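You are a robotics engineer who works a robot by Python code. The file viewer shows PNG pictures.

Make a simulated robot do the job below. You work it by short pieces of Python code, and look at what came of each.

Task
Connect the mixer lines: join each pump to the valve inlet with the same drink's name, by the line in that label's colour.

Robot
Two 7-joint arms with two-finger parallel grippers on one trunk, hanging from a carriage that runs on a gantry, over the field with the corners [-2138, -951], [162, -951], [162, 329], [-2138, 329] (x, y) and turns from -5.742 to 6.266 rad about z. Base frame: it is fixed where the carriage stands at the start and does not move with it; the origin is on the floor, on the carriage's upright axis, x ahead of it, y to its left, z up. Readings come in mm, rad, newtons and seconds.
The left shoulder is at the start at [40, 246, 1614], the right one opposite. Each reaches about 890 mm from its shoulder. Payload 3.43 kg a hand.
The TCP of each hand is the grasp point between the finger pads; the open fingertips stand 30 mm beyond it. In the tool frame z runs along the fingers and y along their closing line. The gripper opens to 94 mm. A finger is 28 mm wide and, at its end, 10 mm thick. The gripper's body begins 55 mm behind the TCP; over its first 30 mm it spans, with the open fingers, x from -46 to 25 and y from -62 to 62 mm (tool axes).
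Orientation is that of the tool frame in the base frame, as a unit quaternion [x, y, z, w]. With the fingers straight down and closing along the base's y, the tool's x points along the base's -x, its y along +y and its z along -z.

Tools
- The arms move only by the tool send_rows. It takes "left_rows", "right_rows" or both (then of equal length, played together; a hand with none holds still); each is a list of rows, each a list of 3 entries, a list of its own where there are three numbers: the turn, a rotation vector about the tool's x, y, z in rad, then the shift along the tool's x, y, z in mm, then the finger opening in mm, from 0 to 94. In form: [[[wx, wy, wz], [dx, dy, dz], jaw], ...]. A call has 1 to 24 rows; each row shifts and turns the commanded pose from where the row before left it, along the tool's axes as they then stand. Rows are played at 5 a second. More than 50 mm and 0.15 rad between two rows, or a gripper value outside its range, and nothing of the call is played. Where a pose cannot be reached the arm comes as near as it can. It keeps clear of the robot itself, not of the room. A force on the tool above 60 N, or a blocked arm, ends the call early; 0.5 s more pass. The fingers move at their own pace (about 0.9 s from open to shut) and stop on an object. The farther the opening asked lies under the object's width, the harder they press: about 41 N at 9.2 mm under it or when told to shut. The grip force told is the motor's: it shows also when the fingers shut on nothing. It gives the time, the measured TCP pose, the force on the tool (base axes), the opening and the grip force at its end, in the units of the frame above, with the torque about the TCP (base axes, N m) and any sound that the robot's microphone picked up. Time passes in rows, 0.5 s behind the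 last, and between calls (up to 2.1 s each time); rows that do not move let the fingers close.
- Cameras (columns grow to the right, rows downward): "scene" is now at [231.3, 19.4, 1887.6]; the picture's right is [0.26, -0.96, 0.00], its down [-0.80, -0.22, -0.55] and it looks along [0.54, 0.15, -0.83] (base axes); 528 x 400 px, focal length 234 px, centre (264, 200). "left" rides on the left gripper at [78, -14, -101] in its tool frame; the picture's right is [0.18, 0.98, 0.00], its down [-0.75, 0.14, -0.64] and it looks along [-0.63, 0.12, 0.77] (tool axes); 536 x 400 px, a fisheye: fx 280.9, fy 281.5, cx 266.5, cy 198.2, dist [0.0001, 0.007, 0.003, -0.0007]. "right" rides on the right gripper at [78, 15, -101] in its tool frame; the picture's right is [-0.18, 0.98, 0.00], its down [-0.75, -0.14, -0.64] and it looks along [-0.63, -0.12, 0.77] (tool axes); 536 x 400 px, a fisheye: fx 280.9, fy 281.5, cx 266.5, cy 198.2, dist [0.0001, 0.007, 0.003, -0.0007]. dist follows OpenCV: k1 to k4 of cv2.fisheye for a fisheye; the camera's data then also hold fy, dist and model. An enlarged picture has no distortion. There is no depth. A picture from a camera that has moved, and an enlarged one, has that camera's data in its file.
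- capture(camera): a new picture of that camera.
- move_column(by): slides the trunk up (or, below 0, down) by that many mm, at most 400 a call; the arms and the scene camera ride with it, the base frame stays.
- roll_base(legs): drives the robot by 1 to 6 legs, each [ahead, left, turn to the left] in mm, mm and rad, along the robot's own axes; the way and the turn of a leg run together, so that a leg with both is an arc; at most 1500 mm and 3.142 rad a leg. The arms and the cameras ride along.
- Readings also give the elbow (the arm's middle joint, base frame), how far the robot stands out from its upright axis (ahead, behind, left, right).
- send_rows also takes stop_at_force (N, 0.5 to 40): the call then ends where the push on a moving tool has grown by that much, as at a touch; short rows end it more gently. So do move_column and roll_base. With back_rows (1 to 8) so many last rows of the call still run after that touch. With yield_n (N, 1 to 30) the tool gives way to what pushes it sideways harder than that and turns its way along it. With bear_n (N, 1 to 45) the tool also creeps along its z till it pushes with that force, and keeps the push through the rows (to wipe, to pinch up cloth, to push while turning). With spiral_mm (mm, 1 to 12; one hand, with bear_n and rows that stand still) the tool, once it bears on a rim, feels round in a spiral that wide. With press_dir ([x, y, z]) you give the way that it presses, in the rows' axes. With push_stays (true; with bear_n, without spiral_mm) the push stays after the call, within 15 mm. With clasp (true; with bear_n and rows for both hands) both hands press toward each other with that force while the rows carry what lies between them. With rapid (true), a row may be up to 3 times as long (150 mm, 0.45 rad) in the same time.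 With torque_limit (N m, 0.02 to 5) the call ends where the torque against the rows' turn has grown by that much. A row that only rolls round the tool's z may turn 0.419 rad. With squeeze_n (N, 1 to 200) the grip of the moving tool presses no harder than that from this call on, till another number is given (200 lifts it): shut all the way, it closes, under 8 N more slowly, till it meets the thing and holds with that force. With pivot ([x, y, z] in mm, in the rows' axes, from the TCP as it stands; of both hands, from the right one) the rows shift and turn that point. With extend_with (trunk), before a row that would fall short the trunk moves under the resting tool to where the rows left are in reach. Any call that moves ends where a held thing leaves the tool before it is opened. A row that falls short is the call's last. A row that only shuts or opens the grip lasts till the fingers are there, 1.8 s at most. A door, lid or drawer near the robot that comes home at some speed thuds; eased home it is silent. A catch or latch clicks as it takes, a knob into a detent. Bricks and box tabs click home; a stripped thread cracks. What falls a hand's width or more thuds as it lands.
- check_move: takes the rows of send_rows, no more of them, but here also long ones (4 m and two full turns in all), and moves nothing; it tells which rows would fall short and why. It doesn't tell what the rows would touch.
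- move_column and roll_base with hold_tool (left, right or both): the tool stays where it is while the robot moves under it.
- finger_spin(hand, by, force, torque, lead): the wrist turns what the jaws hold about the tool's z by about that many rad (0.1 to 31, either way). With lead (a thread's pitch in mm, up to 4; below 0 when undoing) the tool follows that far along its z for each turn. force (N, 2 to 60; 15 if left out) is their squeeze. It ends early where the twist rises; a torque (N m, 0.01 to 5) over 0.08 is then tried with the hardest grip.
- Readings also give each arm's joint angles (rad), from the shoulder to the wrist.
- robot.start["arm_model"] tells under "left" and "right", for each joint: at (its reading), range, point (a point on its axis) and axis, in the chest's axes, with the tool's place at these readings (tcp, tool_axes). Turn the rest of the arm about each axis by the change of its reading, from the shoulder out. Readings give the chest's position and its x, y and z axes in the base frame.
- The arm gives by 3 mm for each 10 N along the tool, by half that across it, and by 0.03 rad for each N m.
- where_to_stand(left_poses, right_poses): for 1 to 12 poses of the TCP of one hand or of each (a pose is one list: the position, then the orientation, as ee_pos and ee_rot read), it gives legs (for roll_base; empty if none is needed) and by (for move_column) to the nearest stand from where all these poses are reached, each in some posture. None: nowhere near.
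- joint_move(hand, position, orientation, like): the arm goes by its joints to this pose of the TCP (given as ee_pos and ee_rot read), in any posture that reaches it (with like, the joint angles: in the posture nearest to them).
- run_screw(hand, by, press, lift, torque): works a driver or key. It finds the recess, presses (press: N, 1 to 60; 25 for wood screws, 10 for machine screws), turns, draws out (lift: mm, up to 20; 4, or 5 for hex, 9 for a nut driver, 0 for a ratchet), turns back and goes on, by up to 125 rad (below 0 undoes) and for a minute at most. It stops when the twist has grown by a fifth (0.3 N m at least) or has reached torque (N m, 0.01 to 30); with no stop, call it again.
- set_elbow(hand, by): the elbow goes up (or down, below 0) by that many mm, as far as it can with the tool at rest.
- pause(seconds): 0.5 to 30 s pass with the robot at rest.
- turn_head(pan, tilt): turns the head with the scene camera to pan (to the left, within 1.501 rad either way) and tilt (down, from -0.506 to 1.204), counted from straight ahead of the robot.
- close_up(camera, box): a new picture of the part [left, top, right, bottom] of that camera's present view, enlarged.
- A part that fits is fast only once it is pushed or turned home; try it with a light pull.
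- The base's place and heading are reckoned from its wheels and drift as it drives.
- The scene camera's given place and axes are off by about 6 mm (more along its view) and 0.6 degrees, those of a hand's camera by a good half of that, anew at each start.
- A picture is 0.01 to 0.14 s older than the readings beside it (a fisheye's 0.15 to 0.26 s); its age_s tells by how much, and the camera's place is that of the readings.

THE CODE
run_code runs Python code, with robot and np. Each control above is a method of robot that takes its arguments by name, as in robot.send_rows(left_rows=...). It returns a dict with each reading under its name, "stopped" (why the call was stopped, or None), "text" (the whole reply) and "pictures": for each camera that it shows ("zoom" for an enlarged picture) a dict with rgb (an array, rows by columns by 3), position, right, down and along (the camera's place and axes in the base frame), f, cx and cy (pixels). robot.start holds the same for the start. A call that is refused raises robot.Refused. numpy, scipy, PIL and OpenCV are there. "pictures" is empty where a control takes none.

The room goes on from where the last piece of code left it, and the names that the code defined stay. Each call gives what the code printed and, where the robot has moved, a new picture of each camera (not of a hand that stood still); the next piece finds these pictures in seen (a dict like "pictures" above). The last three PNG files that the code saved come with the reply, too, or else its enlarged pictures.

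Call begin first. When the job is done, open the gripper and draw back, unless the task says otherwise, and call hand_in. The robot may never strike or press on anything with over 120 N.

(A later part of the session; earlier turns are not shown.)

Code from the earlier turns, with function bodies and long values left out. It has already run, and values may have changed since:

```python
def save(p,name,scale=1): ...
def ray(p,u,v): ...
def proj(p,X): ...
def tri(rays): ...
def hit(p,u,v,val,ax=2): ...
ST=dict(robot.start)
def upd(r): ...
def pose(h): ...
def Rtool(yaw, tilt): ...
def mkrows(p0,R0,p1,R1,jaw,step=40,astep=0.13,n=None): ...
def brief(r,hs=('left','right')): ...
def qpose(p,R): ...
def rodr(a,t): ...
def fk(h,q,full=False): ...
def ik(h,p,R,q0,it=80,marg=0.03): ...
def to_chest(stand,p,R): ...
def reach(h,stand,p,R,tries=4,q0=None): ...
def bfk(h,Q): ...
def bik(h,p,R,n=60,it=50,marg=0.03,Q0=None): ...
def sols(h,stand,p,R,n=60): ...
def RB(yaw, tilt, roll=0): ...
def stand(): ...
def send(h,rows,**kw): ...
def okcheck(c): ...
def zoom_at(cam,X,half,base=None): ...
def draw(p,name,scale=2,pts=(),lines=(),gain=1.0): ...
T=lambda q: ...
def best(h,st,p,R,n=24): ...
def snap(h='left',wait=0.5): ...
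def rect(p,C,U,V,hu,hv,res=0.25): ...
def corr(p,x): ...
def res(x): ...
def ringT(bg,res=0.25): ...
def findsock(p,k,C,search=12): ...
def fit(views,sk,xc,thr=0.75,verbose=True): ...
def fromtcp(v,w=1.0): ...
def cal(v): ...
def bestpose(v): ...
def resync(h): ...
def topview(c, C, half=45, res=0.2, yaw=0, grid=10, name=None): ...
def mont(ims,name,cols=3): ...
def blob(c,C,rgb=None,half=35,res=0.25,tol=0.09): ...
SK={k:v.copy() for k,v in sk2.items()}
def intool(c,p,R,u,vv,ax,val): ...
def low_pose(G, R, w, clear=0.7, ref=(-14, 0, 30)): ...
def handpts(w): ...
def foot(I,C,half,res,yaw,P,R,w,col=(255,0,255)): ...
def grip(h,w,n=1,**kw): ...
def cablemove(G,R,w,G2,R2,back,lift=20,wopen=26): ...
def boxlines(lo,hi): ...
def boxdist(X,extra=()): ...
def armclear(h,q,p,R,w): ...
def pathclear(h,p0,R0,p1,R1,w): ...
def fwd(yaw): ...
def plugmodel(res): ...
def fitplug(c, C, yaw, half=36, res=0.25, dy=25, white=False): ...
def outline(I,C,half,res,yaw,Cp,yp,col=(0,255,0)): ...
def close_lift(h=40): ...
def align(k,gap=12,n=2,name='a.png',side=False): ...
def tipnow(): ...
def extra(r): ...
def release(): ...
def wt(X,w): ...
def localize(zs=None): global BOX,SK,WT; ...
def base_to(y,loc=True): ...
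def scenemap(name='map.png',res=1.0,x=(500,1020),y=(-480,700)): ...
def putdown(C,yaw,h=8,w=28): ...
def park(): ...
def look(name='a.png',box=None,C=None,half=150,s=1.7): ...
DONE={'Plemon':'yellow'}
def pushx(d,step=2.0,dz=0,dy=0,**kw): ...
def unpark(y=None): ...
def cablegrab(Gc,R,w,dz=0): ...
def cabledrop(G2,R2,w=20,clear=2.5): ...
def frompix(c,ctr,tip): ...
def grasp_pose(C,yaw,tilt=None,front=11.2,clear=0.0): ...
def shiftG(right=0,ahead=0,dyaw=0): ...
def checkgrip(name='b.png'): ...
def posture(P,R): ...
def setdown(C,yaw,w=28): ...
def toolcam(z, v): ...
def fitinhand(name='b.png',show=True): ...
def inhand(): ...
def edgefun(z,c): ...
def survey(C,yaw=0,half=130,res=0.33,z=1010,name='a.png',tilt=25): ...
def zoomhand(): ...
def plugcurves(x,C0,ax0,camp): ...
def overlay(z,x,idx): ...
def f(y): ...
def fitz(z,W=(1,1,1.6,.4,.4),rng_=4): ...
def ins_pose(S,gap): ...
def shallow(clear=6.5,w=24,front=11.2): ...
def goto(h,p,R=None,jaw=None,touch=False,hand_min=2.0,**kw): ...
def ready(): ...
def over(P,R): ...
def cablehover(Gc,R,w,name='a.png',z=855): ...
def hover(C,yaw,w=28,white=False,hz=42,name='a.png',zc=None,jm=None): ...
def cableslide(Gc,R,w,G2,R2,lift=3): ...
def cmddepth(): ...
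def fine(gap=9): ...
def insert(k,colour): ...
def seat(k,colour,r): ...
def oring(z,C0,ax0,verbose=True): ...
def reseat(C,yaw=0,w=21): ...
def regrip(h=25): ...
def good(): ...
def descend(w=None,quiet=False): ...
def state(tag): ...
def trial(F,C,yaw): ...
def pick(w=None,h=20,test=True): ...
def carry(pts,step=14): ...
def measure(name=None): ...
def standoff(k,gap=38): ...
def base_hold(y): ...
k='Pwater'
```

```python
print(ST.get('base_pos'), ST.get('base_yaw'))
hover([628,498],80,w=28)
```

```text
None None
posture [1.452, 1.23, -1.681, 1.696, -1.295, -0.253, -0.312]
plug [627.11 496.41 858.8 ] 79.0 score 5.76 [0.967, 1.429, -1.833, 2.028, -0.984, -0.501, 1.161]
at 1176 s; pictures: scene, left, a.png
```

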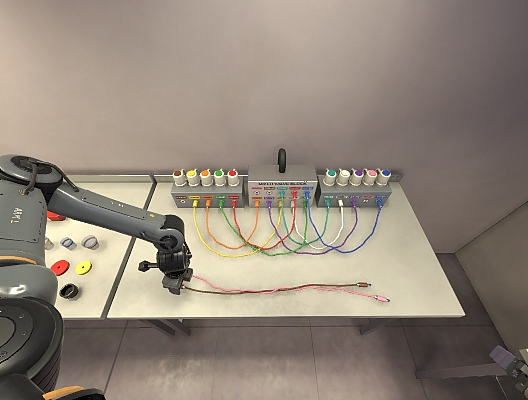

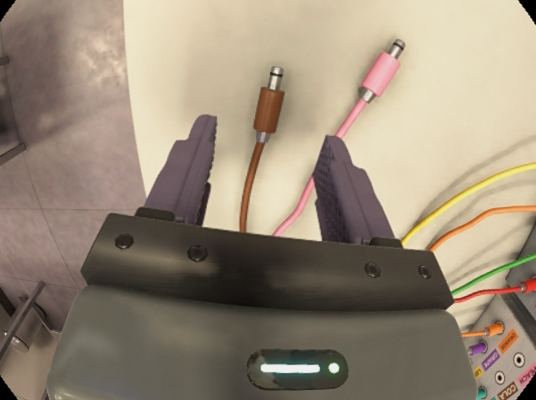

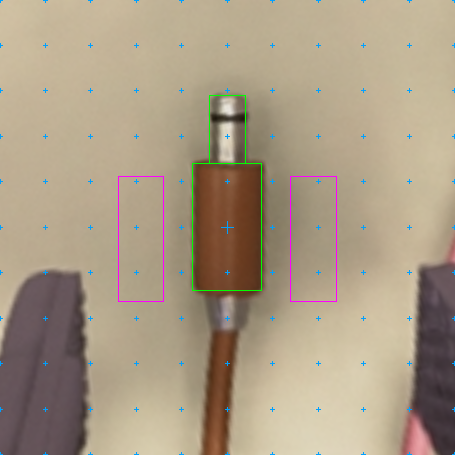

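```python
k='Pcola'
pick(28)
carry([([635,490,915],70),([720,500,935],45)])
scenemap()
```

```text
STOPPED stopped in row 3 (left hand): the force on the tool changed by as much as was asked; the commanded pose now lies on the row's line, as far along as the tool got
at grasp: err [-0.91  0.5  -0.65] F [-0.4 -0.1  0.1]
grip 14.6 40.7 F [0.8 0.7 0.5] 
   shut w 14.6 g 41 pitch 0.5 along 1.6 side 0.11
   tested w 14.6 g 41 pitch 0.5 along 1.5 side 0.14
   carry w 14.6 g 41 pitch 0.6 along 1.6 side 0.13
   carry w 14.6 g 41 pitch 0.6 along 1.6 side 0.08
at 1190 s; pictures: scene, left, map.png
```

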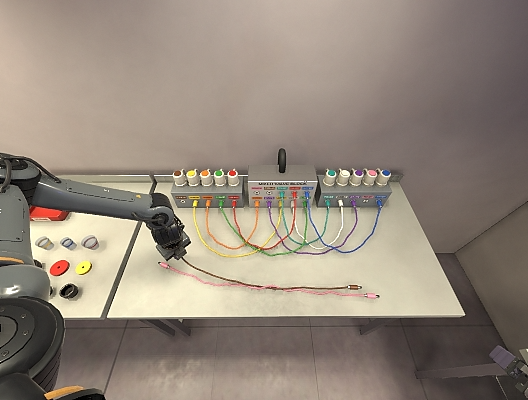

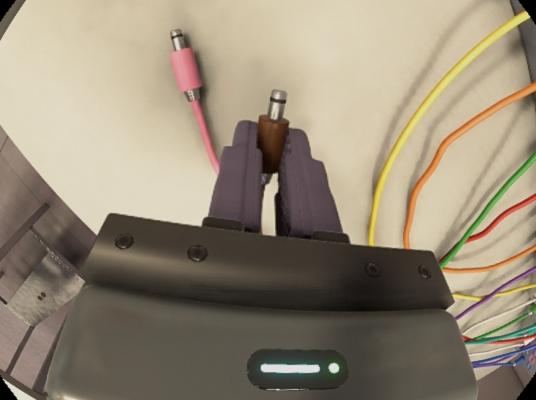

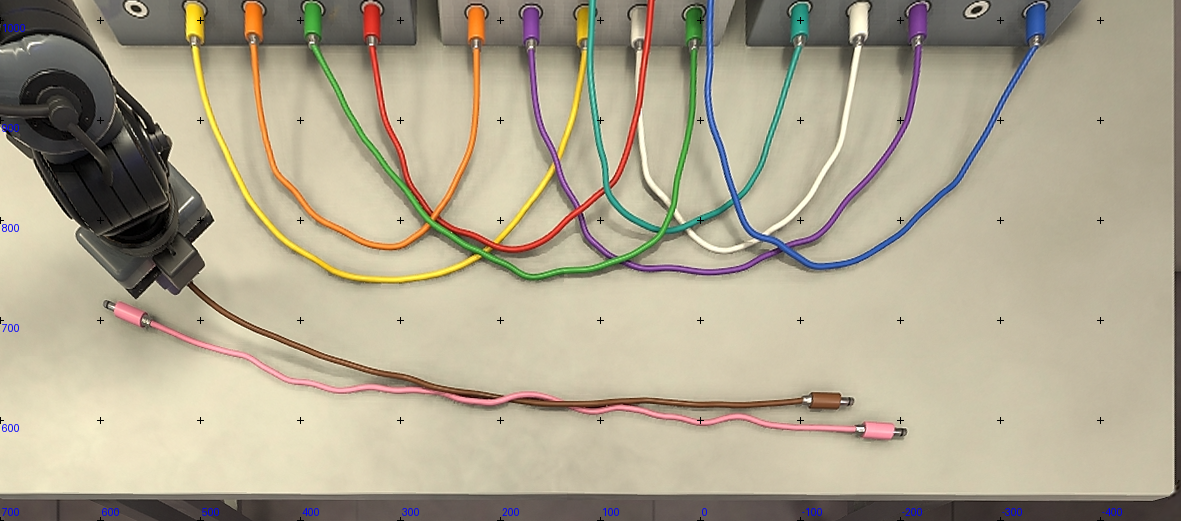

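```python
look('b.png',C=[630,170,855],s=1.3,half=140)
```

```text
at 1190 s; pictures: b.png
```

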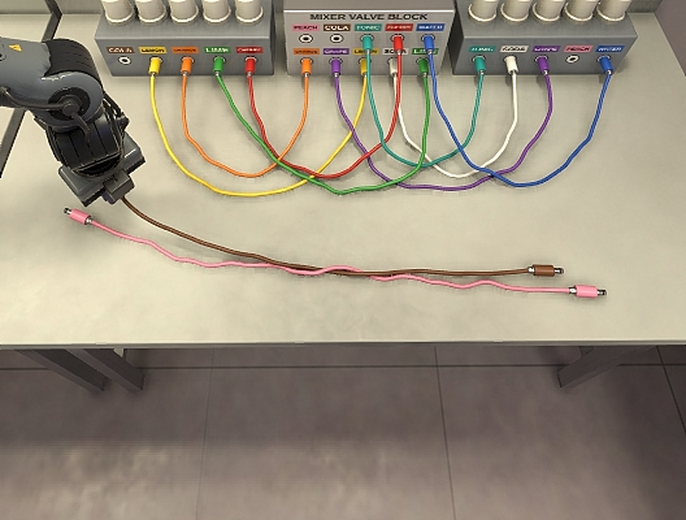

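```python
z=zoom_at('scene',np.array([625,180,855]),44); save(z,'b.png',2)
```

```text
at 1190 s; pictures: b.png
```

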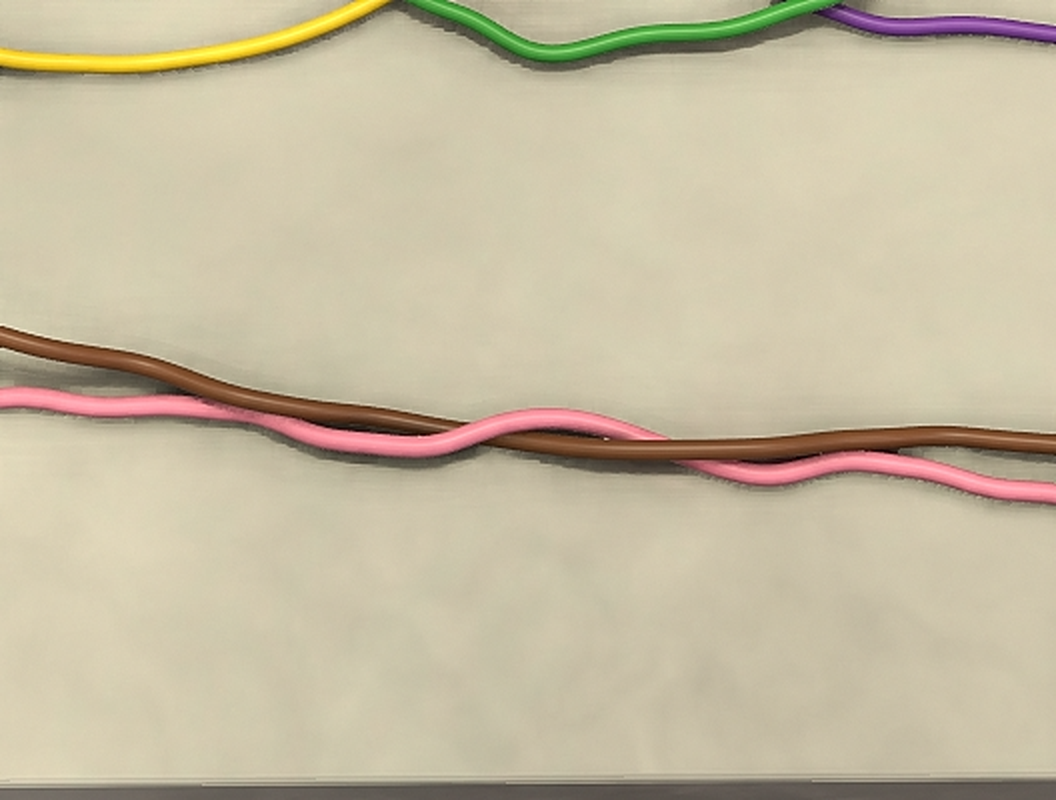

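```python
carry([([810,510,940],25)])
scenemap()
```

```text
carry w 14.6 g 41 pitch 0.6 along 1.6 side 0.06
at 1192 s; pictures: scene, left, map.png
```

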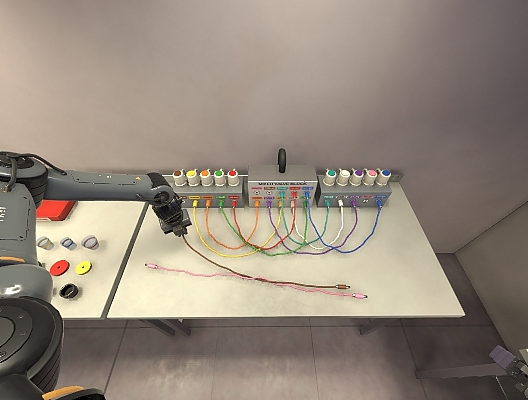

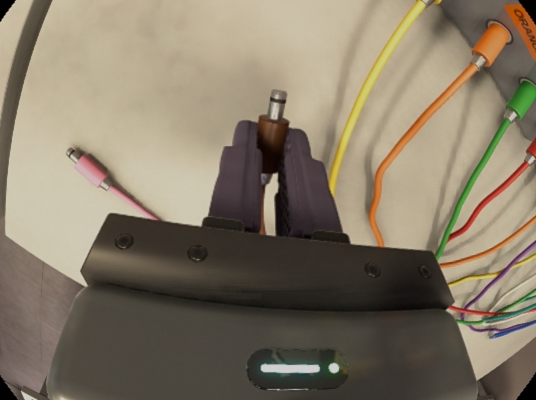

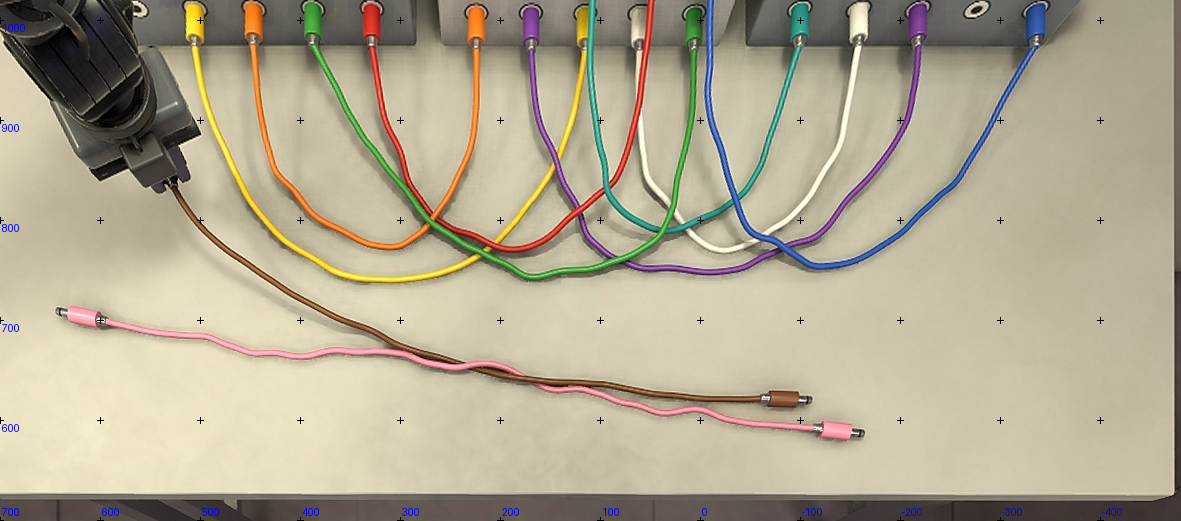

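```python
setdown([800,525],32)
scenemap()
```

```text
grip 28.6 0.0 F [ 0.3  0.3 -0.4]
at 1196 s; pictures: scene, left, map.png
```

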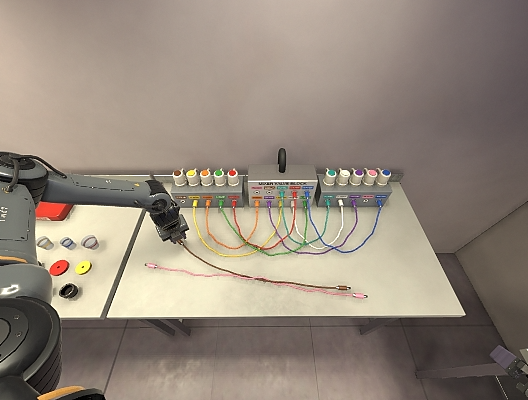

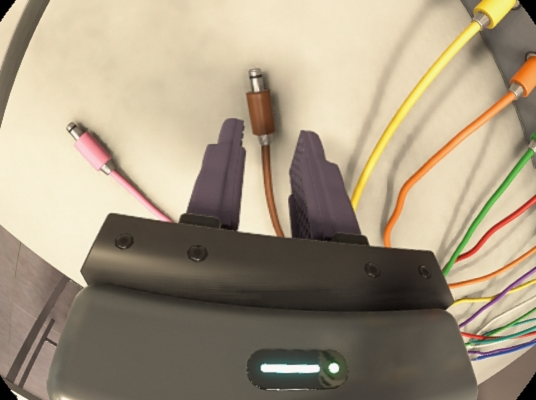

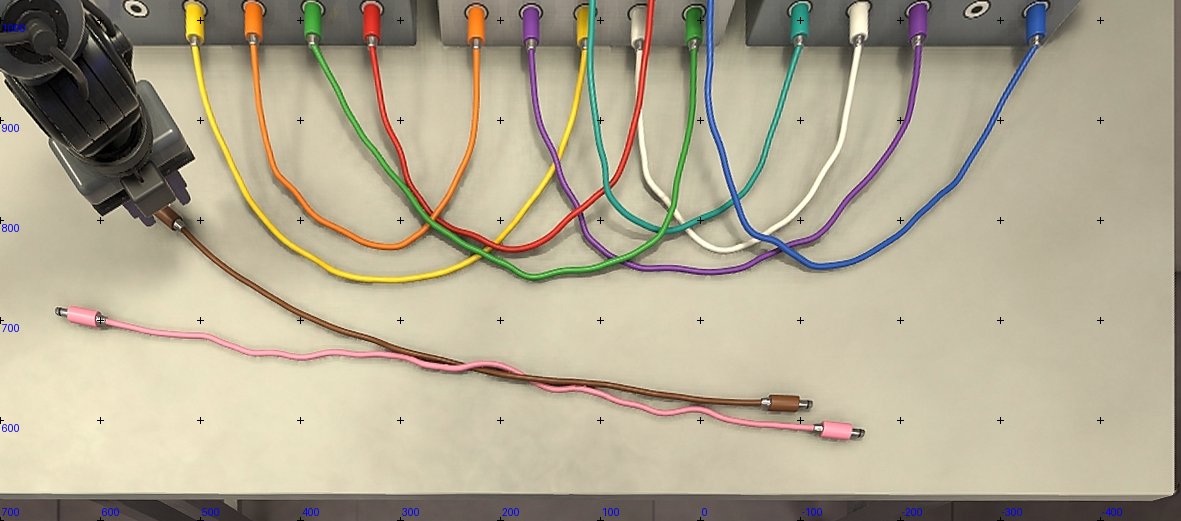

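```python
hover([704,617],78,w=28)
```

```text
posture [1.428, 1.225, -1.658, 1.686, -1.297, -0.257, -0.316]
plug [701.98 614.24 858.8 ] 78.6 score 5.48 [1.035, 1.669, -1.941, 1.829, -0.799, -0.3, 0.702]
at 1203 s; pictures: scene, left, a.png
```

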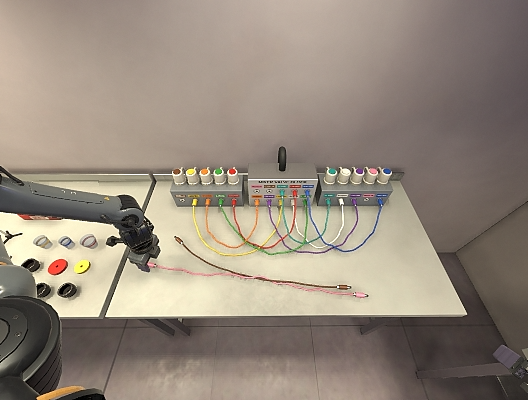

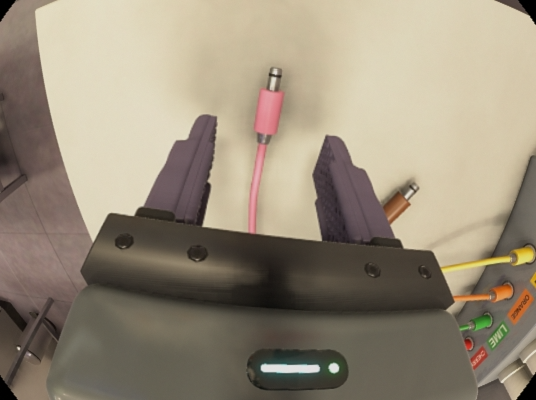

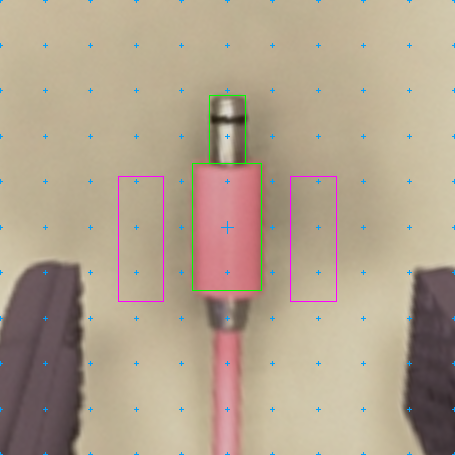

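```python
k='Vpeach'
pick(28)
carry([([715,595,935],72),([790,510,990],52),([845,420,1005],32)])
scenemap()
```

```text
at grasp: err [-0.92  0.13  0.57] F [ 0.  -0.5  0.2]
grip 14.3 41.2 F [0.  0.2 0.5] 
   shut w 14.3 g 41 pitch 0.5 along 1.1 side 0.07
   tested w 14.3 g 41 pitch 0.5 along 1.1 side 0.09
   carry w 14.3 g 41 pitch 0.5 along 1.1 side 0.14
   carry w 14.3 g 41 pitch 0.5 along 1.1 side 0.09
   carry w 14.3 g 41 pitch 0.4 along 1.1 side 0.10
at 1218 s; pictures: scene, left, map.png
```

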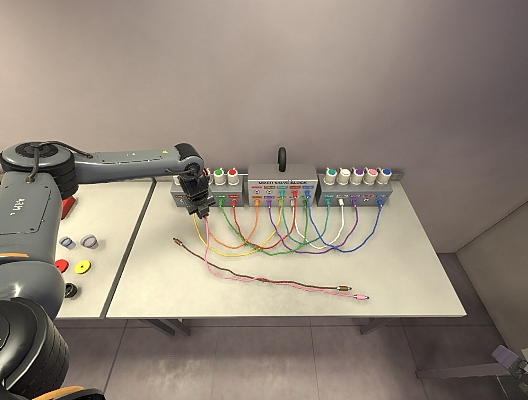

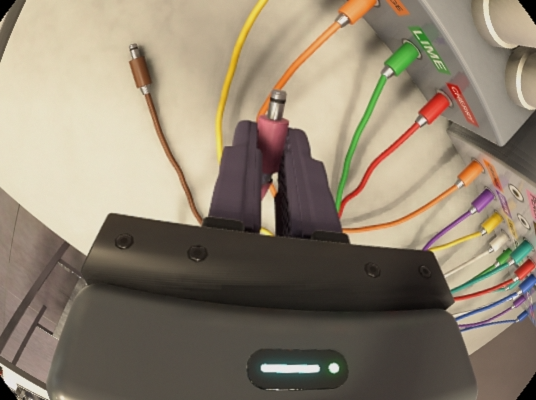

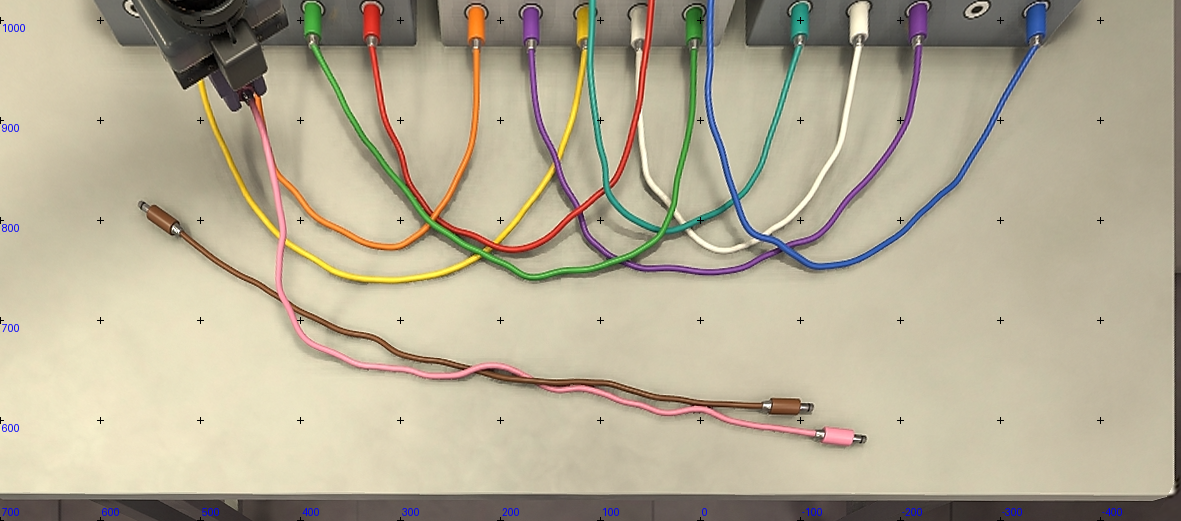

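```python
base_hold(190)
carry([([872,320,1015],14),([885,223,995],0)])
scenemap()
standoff(k,gap=37)
```

```text
base [159.3, 187.6, -0.811] None [1.152, 1.623, -1.663, 1.616, -1.019, -0.19, -0.216] [845.9, 419.8, 1006.1]
localized 16 [-0.06  0.09] -0.01 med 0.06
   carry w 14.2 g 41 pitch 0.5 along 1.1 side 0.14
   carry w 14.3 g 41 pitch 0.3 along 1.1 side 0.13
ring: pitch 0.3 along 1.1 side 0.1 width 8.0 thick 2.00 resid 0.007
socket seen: dx,dy [ 0.71 -0.03] score 0.72
ring: pitch 0.3 along 1.1 side 0.2 width 7.9 thick 2.00 resid 0.007
tilt 10.7
at 1227 s; pictures: scene, right, left, map.png, c.png
```

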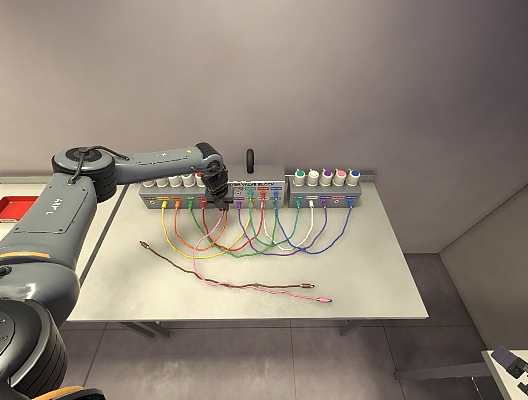

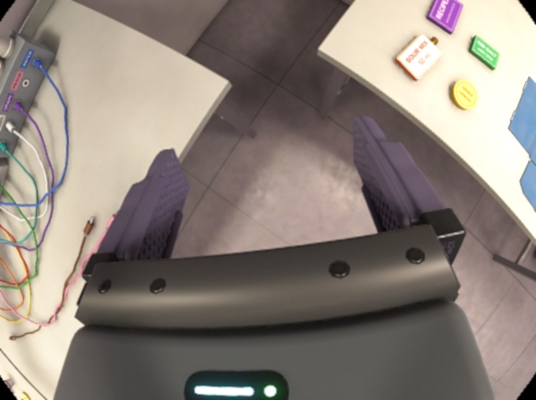

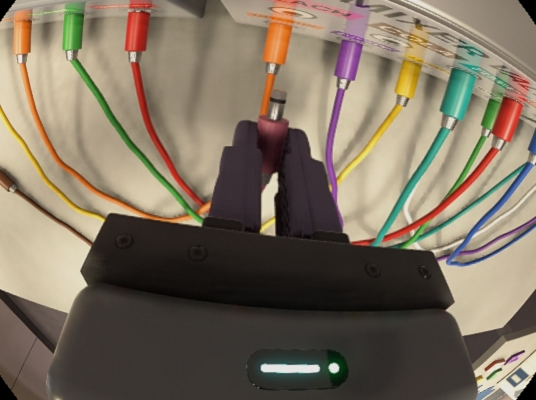

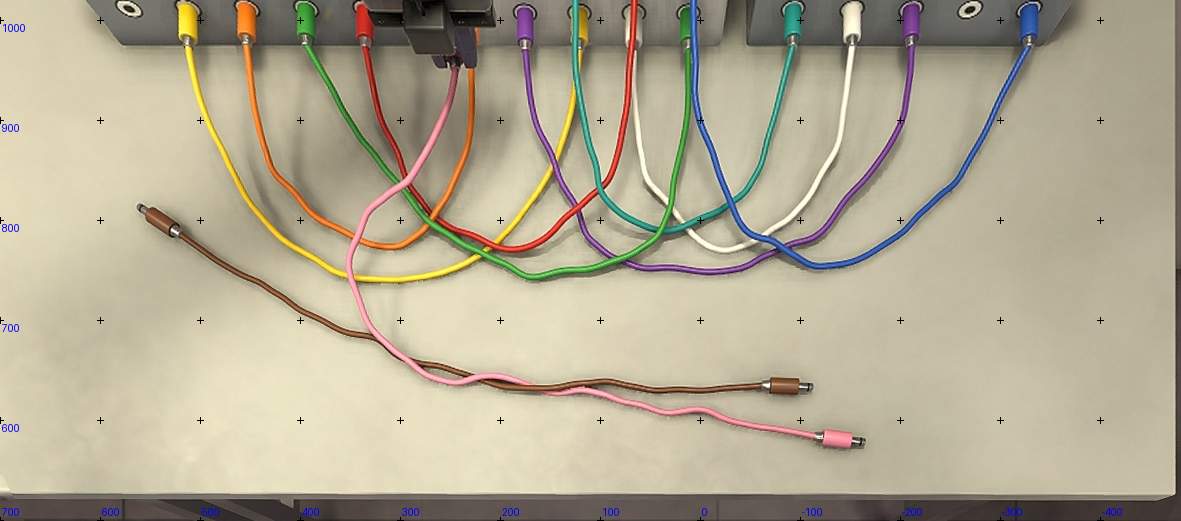

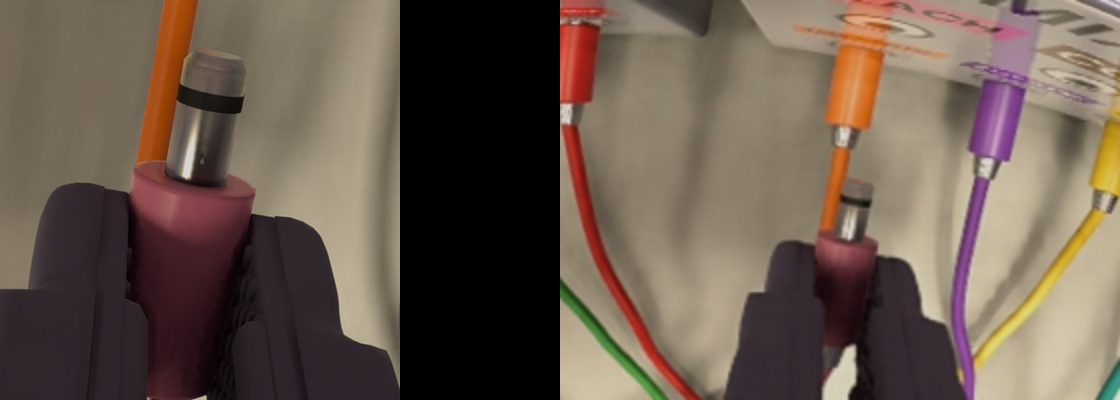

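```python
if good() and insert(k,'pink'):
    park(); base_to(315); scenemap()
```

```text
clear at home [51.7  3.1 99.4] camera 68.4
fine [array([-1.4,  0.3]), array([0.8, 0.7]), array([1.6, 0.2])]
depth [7.87 0.13 0.67] F [-2.3 -0.6  3.8] w 14.2 []
depth [14.23  0.93 -0.71] F [-9.3  2.5  3.9] w 14.2 ['heard: snap']
depth [14.28  1.02 -0.69] F [-13.3   0.8   3.3] w 14.2 []
depth [14.32  0.92 -0.46] F [ 3.6  1.9 -4. ] w 14.2 []
depth [14.27  0.92 -0.53] F [ 1.   1.5 -2.1] w 14.2 []
grip 27.4 0.1 F [-0.9 -0.3 -0.1] 
DONE Vpeach 17
base [157.2, 315.6, -0.807] None
localized 19 [-0.28  0.15] -0.01 med 0.06
at 1247 s; pictures: scene, right, left, c.png, map.png
```

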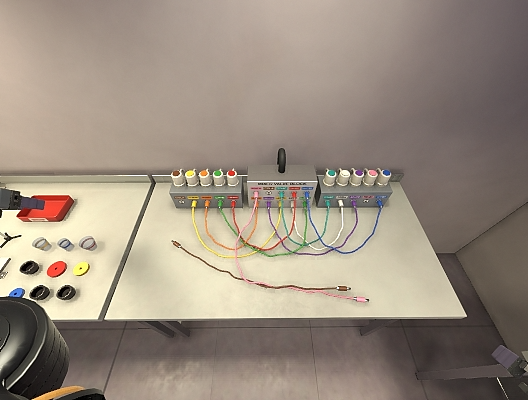

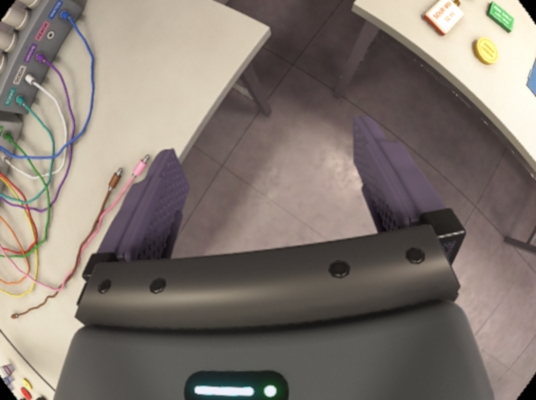

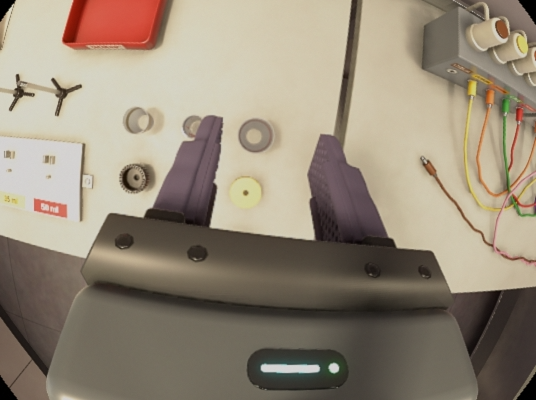

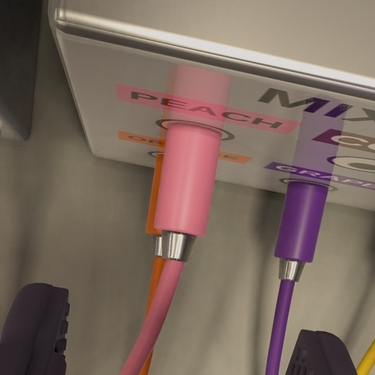

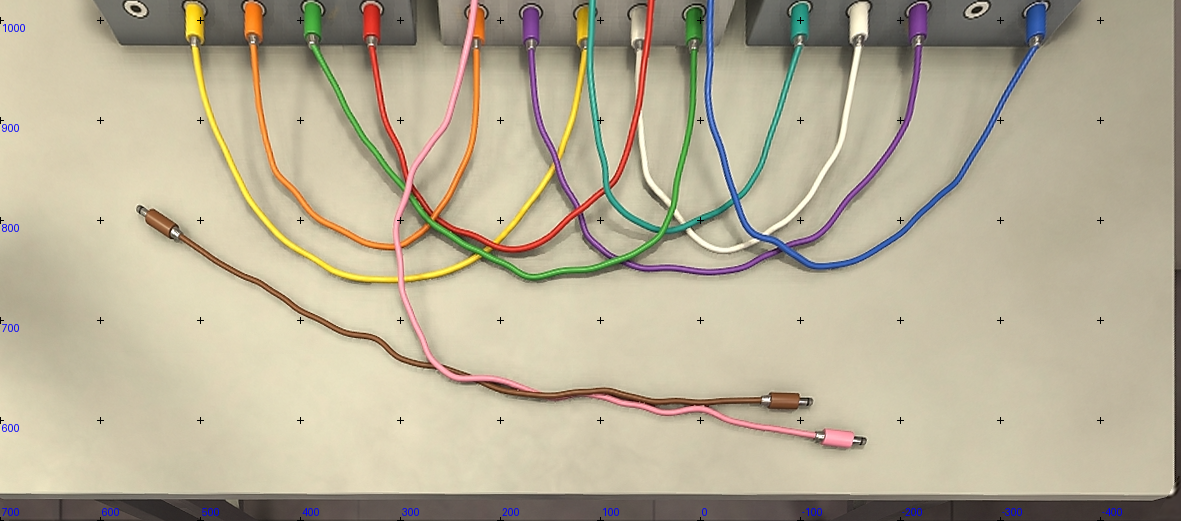

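```python
base_to(-290); scenemap()
hover([620,-88],-90,w=24)
```

```text
base [162.2, -292.0, -0.807] None
localized 17 [ 0.44 -0.57] -0.01 med 0.16
posture [1.466, 1.234, -1.684, 1.737, -1.318, -0.253, -0.274]
plug [618.76 -81.4  858.8 ] -92.2 score 3.69 [1.082, 1.796, -2.196, 2.035, -0.349, -0.176, -2.354]
at 1259 s; pictures: scene, right, left, map.png, a.png
```

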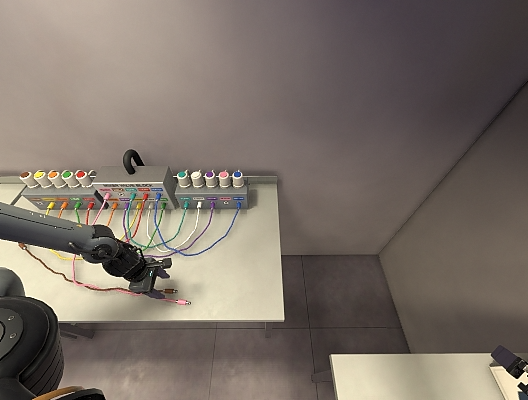

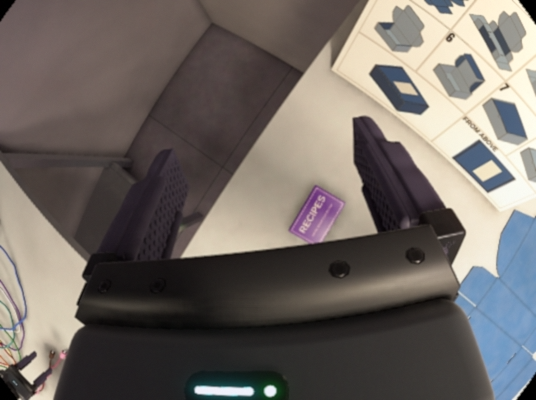

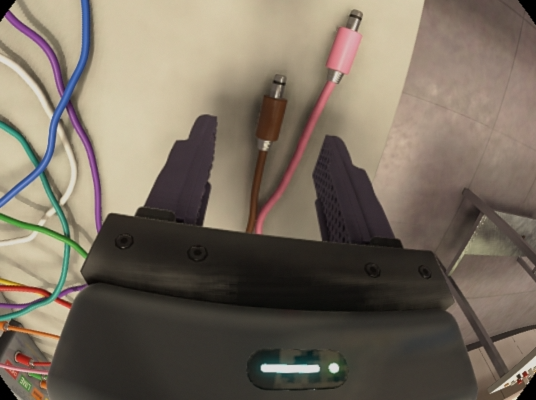

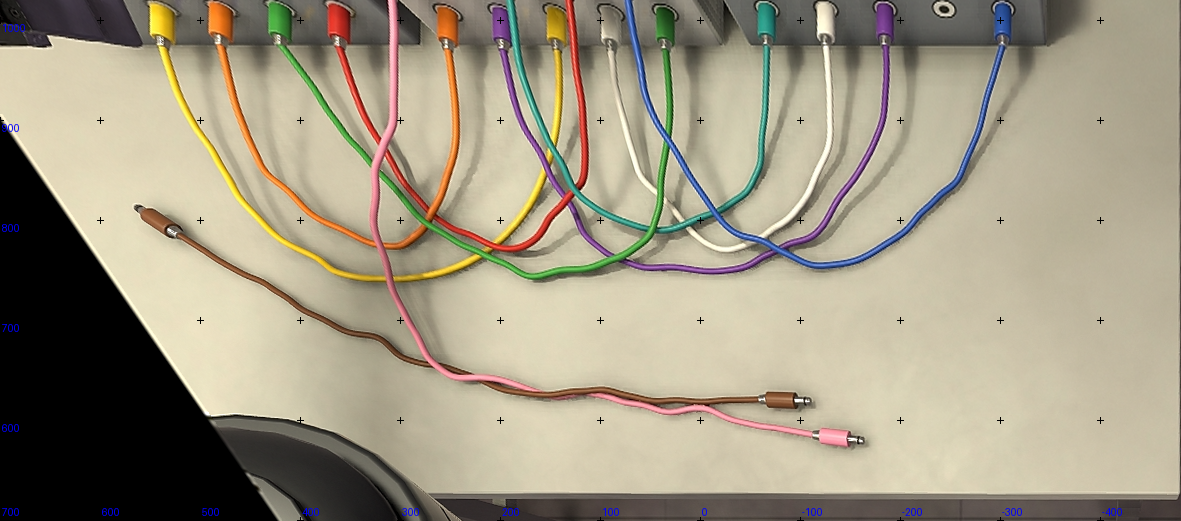

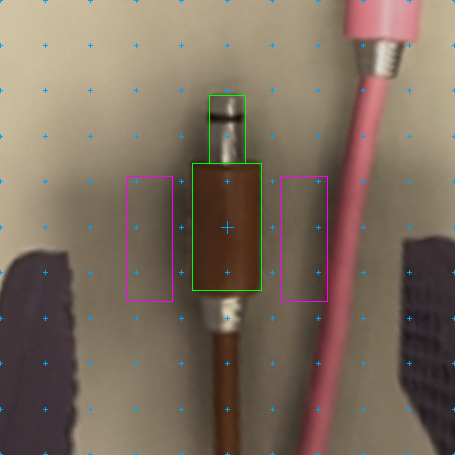

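```python
pick(21,test=False)
carry([([618,-66,925],-92),([562,-62,925],-103)])
look('b.png',C=[600,40,870],s=1.6,half=80)
```

```text
STOPPED stopped in row 3 (left hand): the force on the tool changed by as much as was asked; the commanded pose now lies on the row's line, as far along as the tool got
at grasp: err [ 0.73  0.92 -0.7 ] F [-0.9  0.2  0.6]
grip 14.6 41.5 F [-0.5  0.2  0.1] 
   carry w 14.6 g 41 pitch 0.4 along 1.2 side 0.25
   carry w 14.6 g 41 pitch 0.4 along 1.2 side 0.22
at 1269 s; pictures: scene, left, b.png
```

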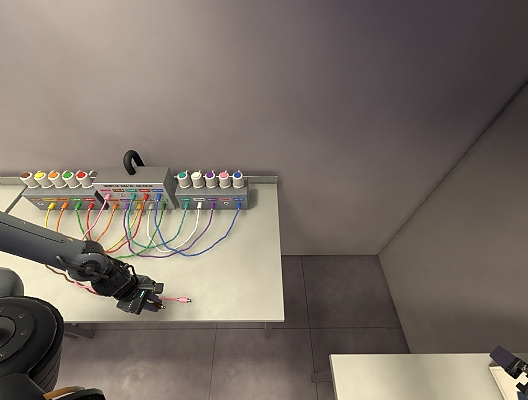

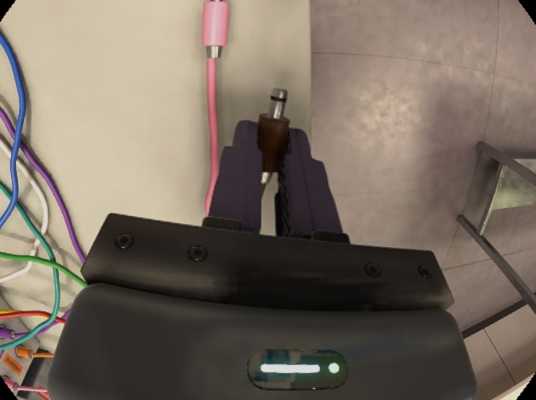

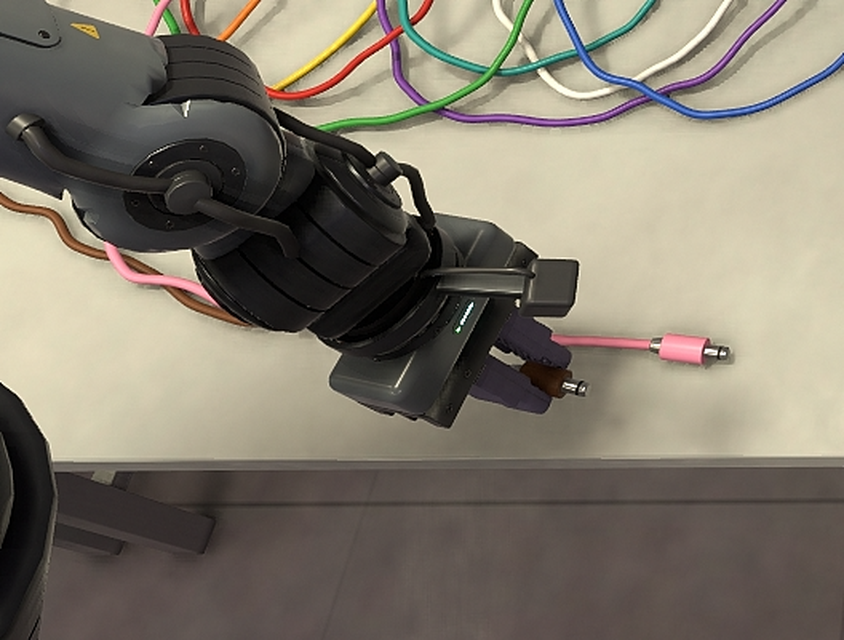

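```python
setdown([570,-70],-98,w=26)
park(); scenemap()
```

```text
grip 26.5 0.2 F [0.  0.1 0.5]
at 1278 s; pictures: scene, left, map.png
```

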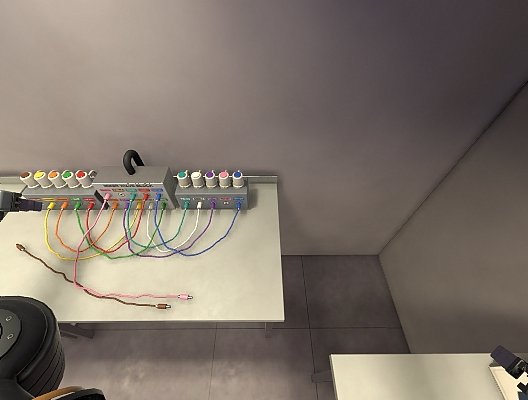

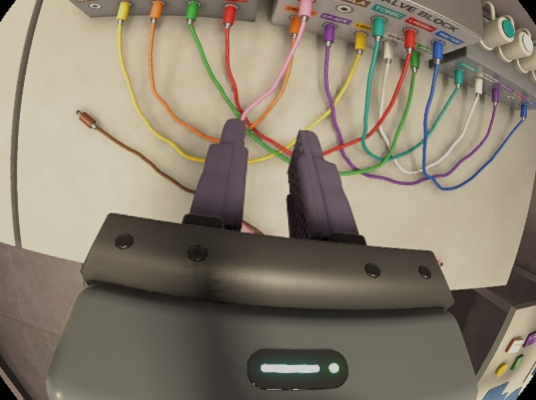

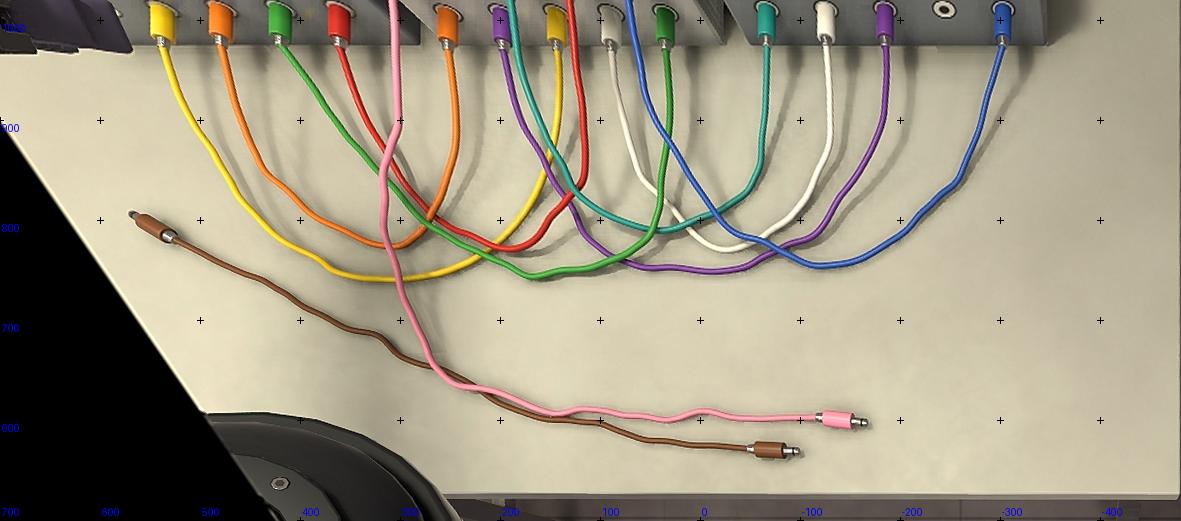

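```python
hover([600,-137],-94,w=28)
```

```text
posture [1.421, 1.237, -1.646, 1.73, -1.307, -0.264, -0.291]
plug [ 599.83 -139.47  858.8 ] -97.0 score 4.72 [0.895, 1.691, -2.009, 2.108, -0.349, -0.279, -2.3]
at 1286 s; pictures: scene, left, a.png
```

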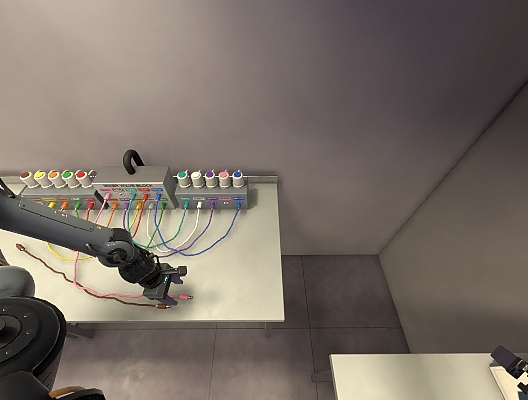

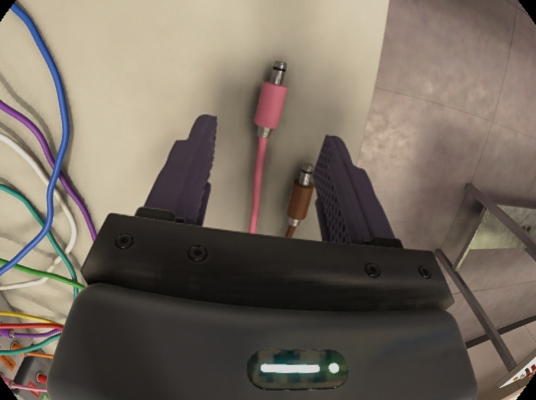

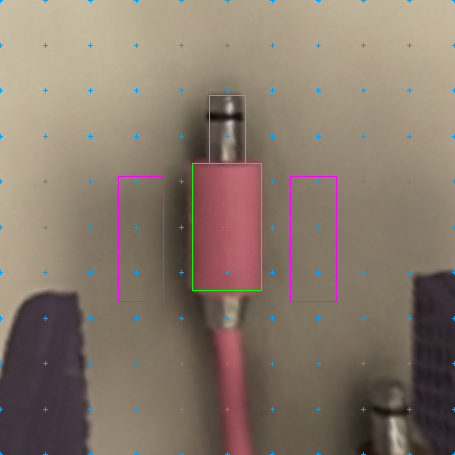

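```python
k='Ppeach'
pick(28)
carry([([630,-165,950],-84),([715,-225,985],-58),([805,-255,980],-30)])
scenemap()
```

```text
at grasp: err [ 0.96 -0.39 -0.08] F [-0.1  0.9  0. ]
grip 14.3 40.9 F [ 0.   0.4 -0.2] 
   shut w 14.3 g 40 pitch 0.3 along -0.5 side 0.28
   tested w 14.3 g 40 pitch 0.2 along -0.6 side 0.32
   carry w 14.3 g 41 pitch 0.4 along -0.5 side 0.27
   carry w 14.3 g 41 pitch 0.4 along -0.5 side 0.27
   carry w 14.3 g 42 pitch 0.3 along -0.5 side 0.46
at 1301 s; pictures: scene, left, map.png
```

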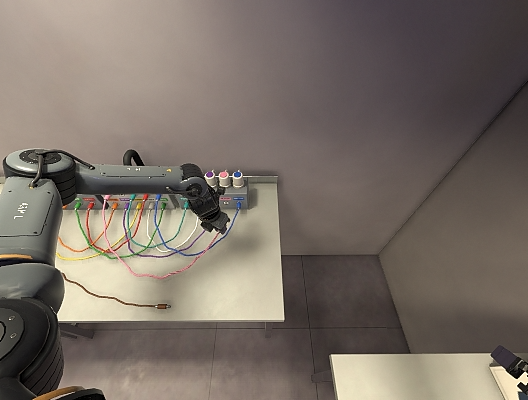

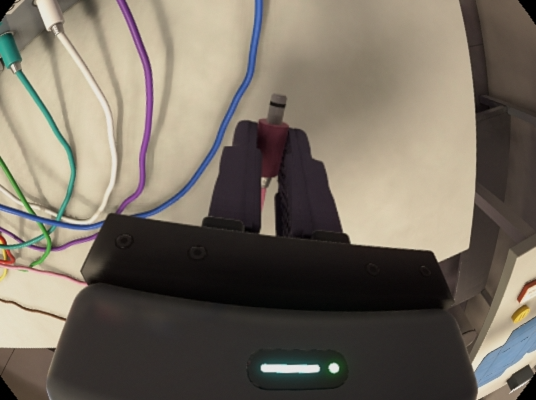

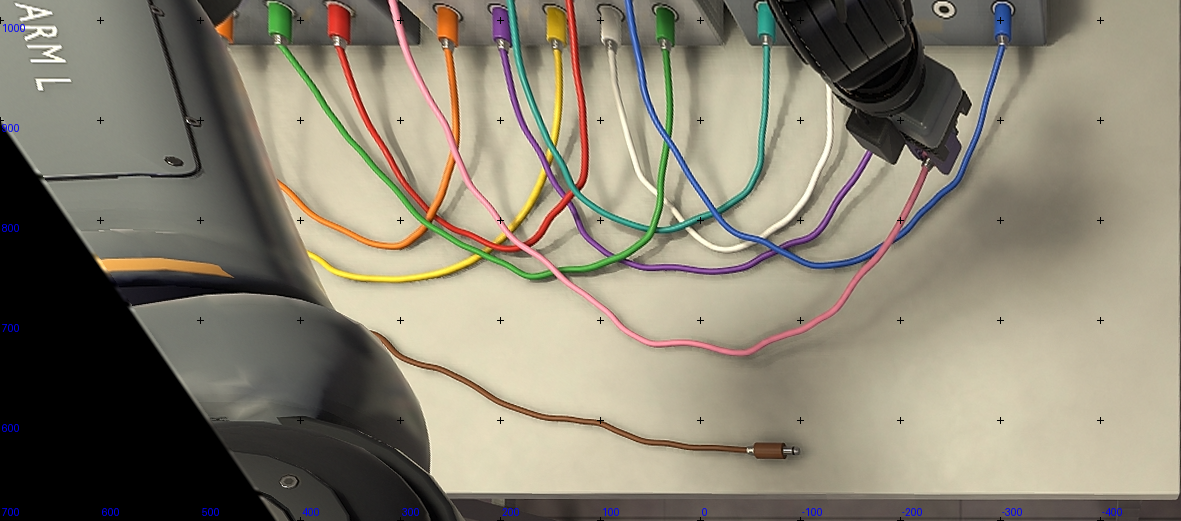

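```python
carry([([862,-256,960],-10),([882,-252,940],0)])
standoff(k,gap=37)
```

```text
carry w 14.3 g 41 pitch 0.3 along -0.5 side 0.46
   carry w 14.3 g 41 pitch 0.3 along -0.5 side 0.45
ring: pitch 0.3 along -0.5 side 0.5 width 8.0 thick 1.99 resid 0.007
socket seen: dx,dy [ 0.18 -0.42] score 0.75
ring: pitch 0.4 along -0.5 side 0.4 width 8.0 thick 1.99 resid 0.007
tilt 10.5
at 1305 s; pictures: scene, left, c.png
```

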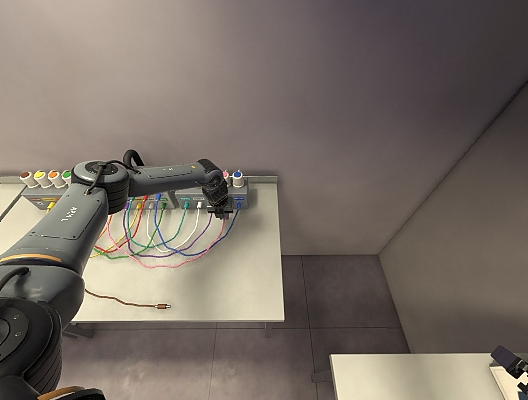

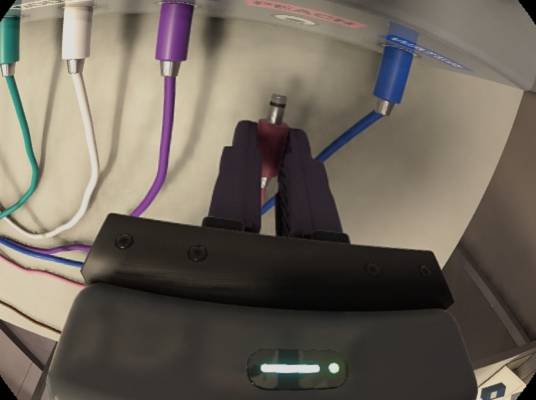

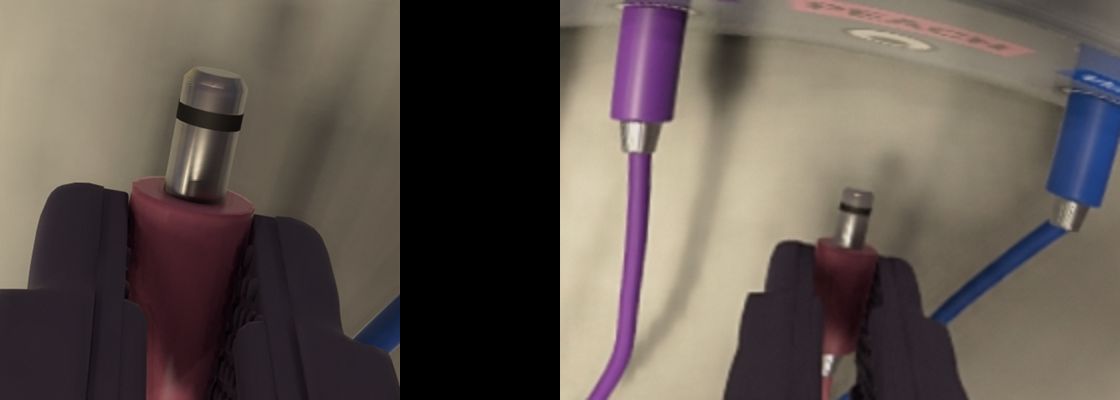

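```python
if good() and insert(k,'pink'):
    park(); base_to(315); scenemap()
```

```text
clear at home [32.4  1.7 40.7] camera 13.5
fine [array([ 0.3, -1. ]), array([ 0.1, -0.1])]
depth [ 7.35 -0.05  1.71] F [-2.1  0.6  0.4] w 14.3 []
depth [15.55  0.26 -0.14] F [-10.1  -0.2   6.8] w 14.3 ['heard: snap']
depth [15.53  0.33 -0.  ] F [ 3.5 -0.8  0.8] w 14.3 []
depth [15.53  0.33 -0.  ] F [ 2.8 -0.8  0.9] w 14.3 []
grip 26.5 0.1 F [-1.  -0.3 -0.3] 
DONE Ppeach 18
base [162.4, 301.8, -0.821] None
localized 18 [-0.19  0.21] -0.02 med 0.08
at 1326 s; pictures: scene, right, left, c.png, map.png
```

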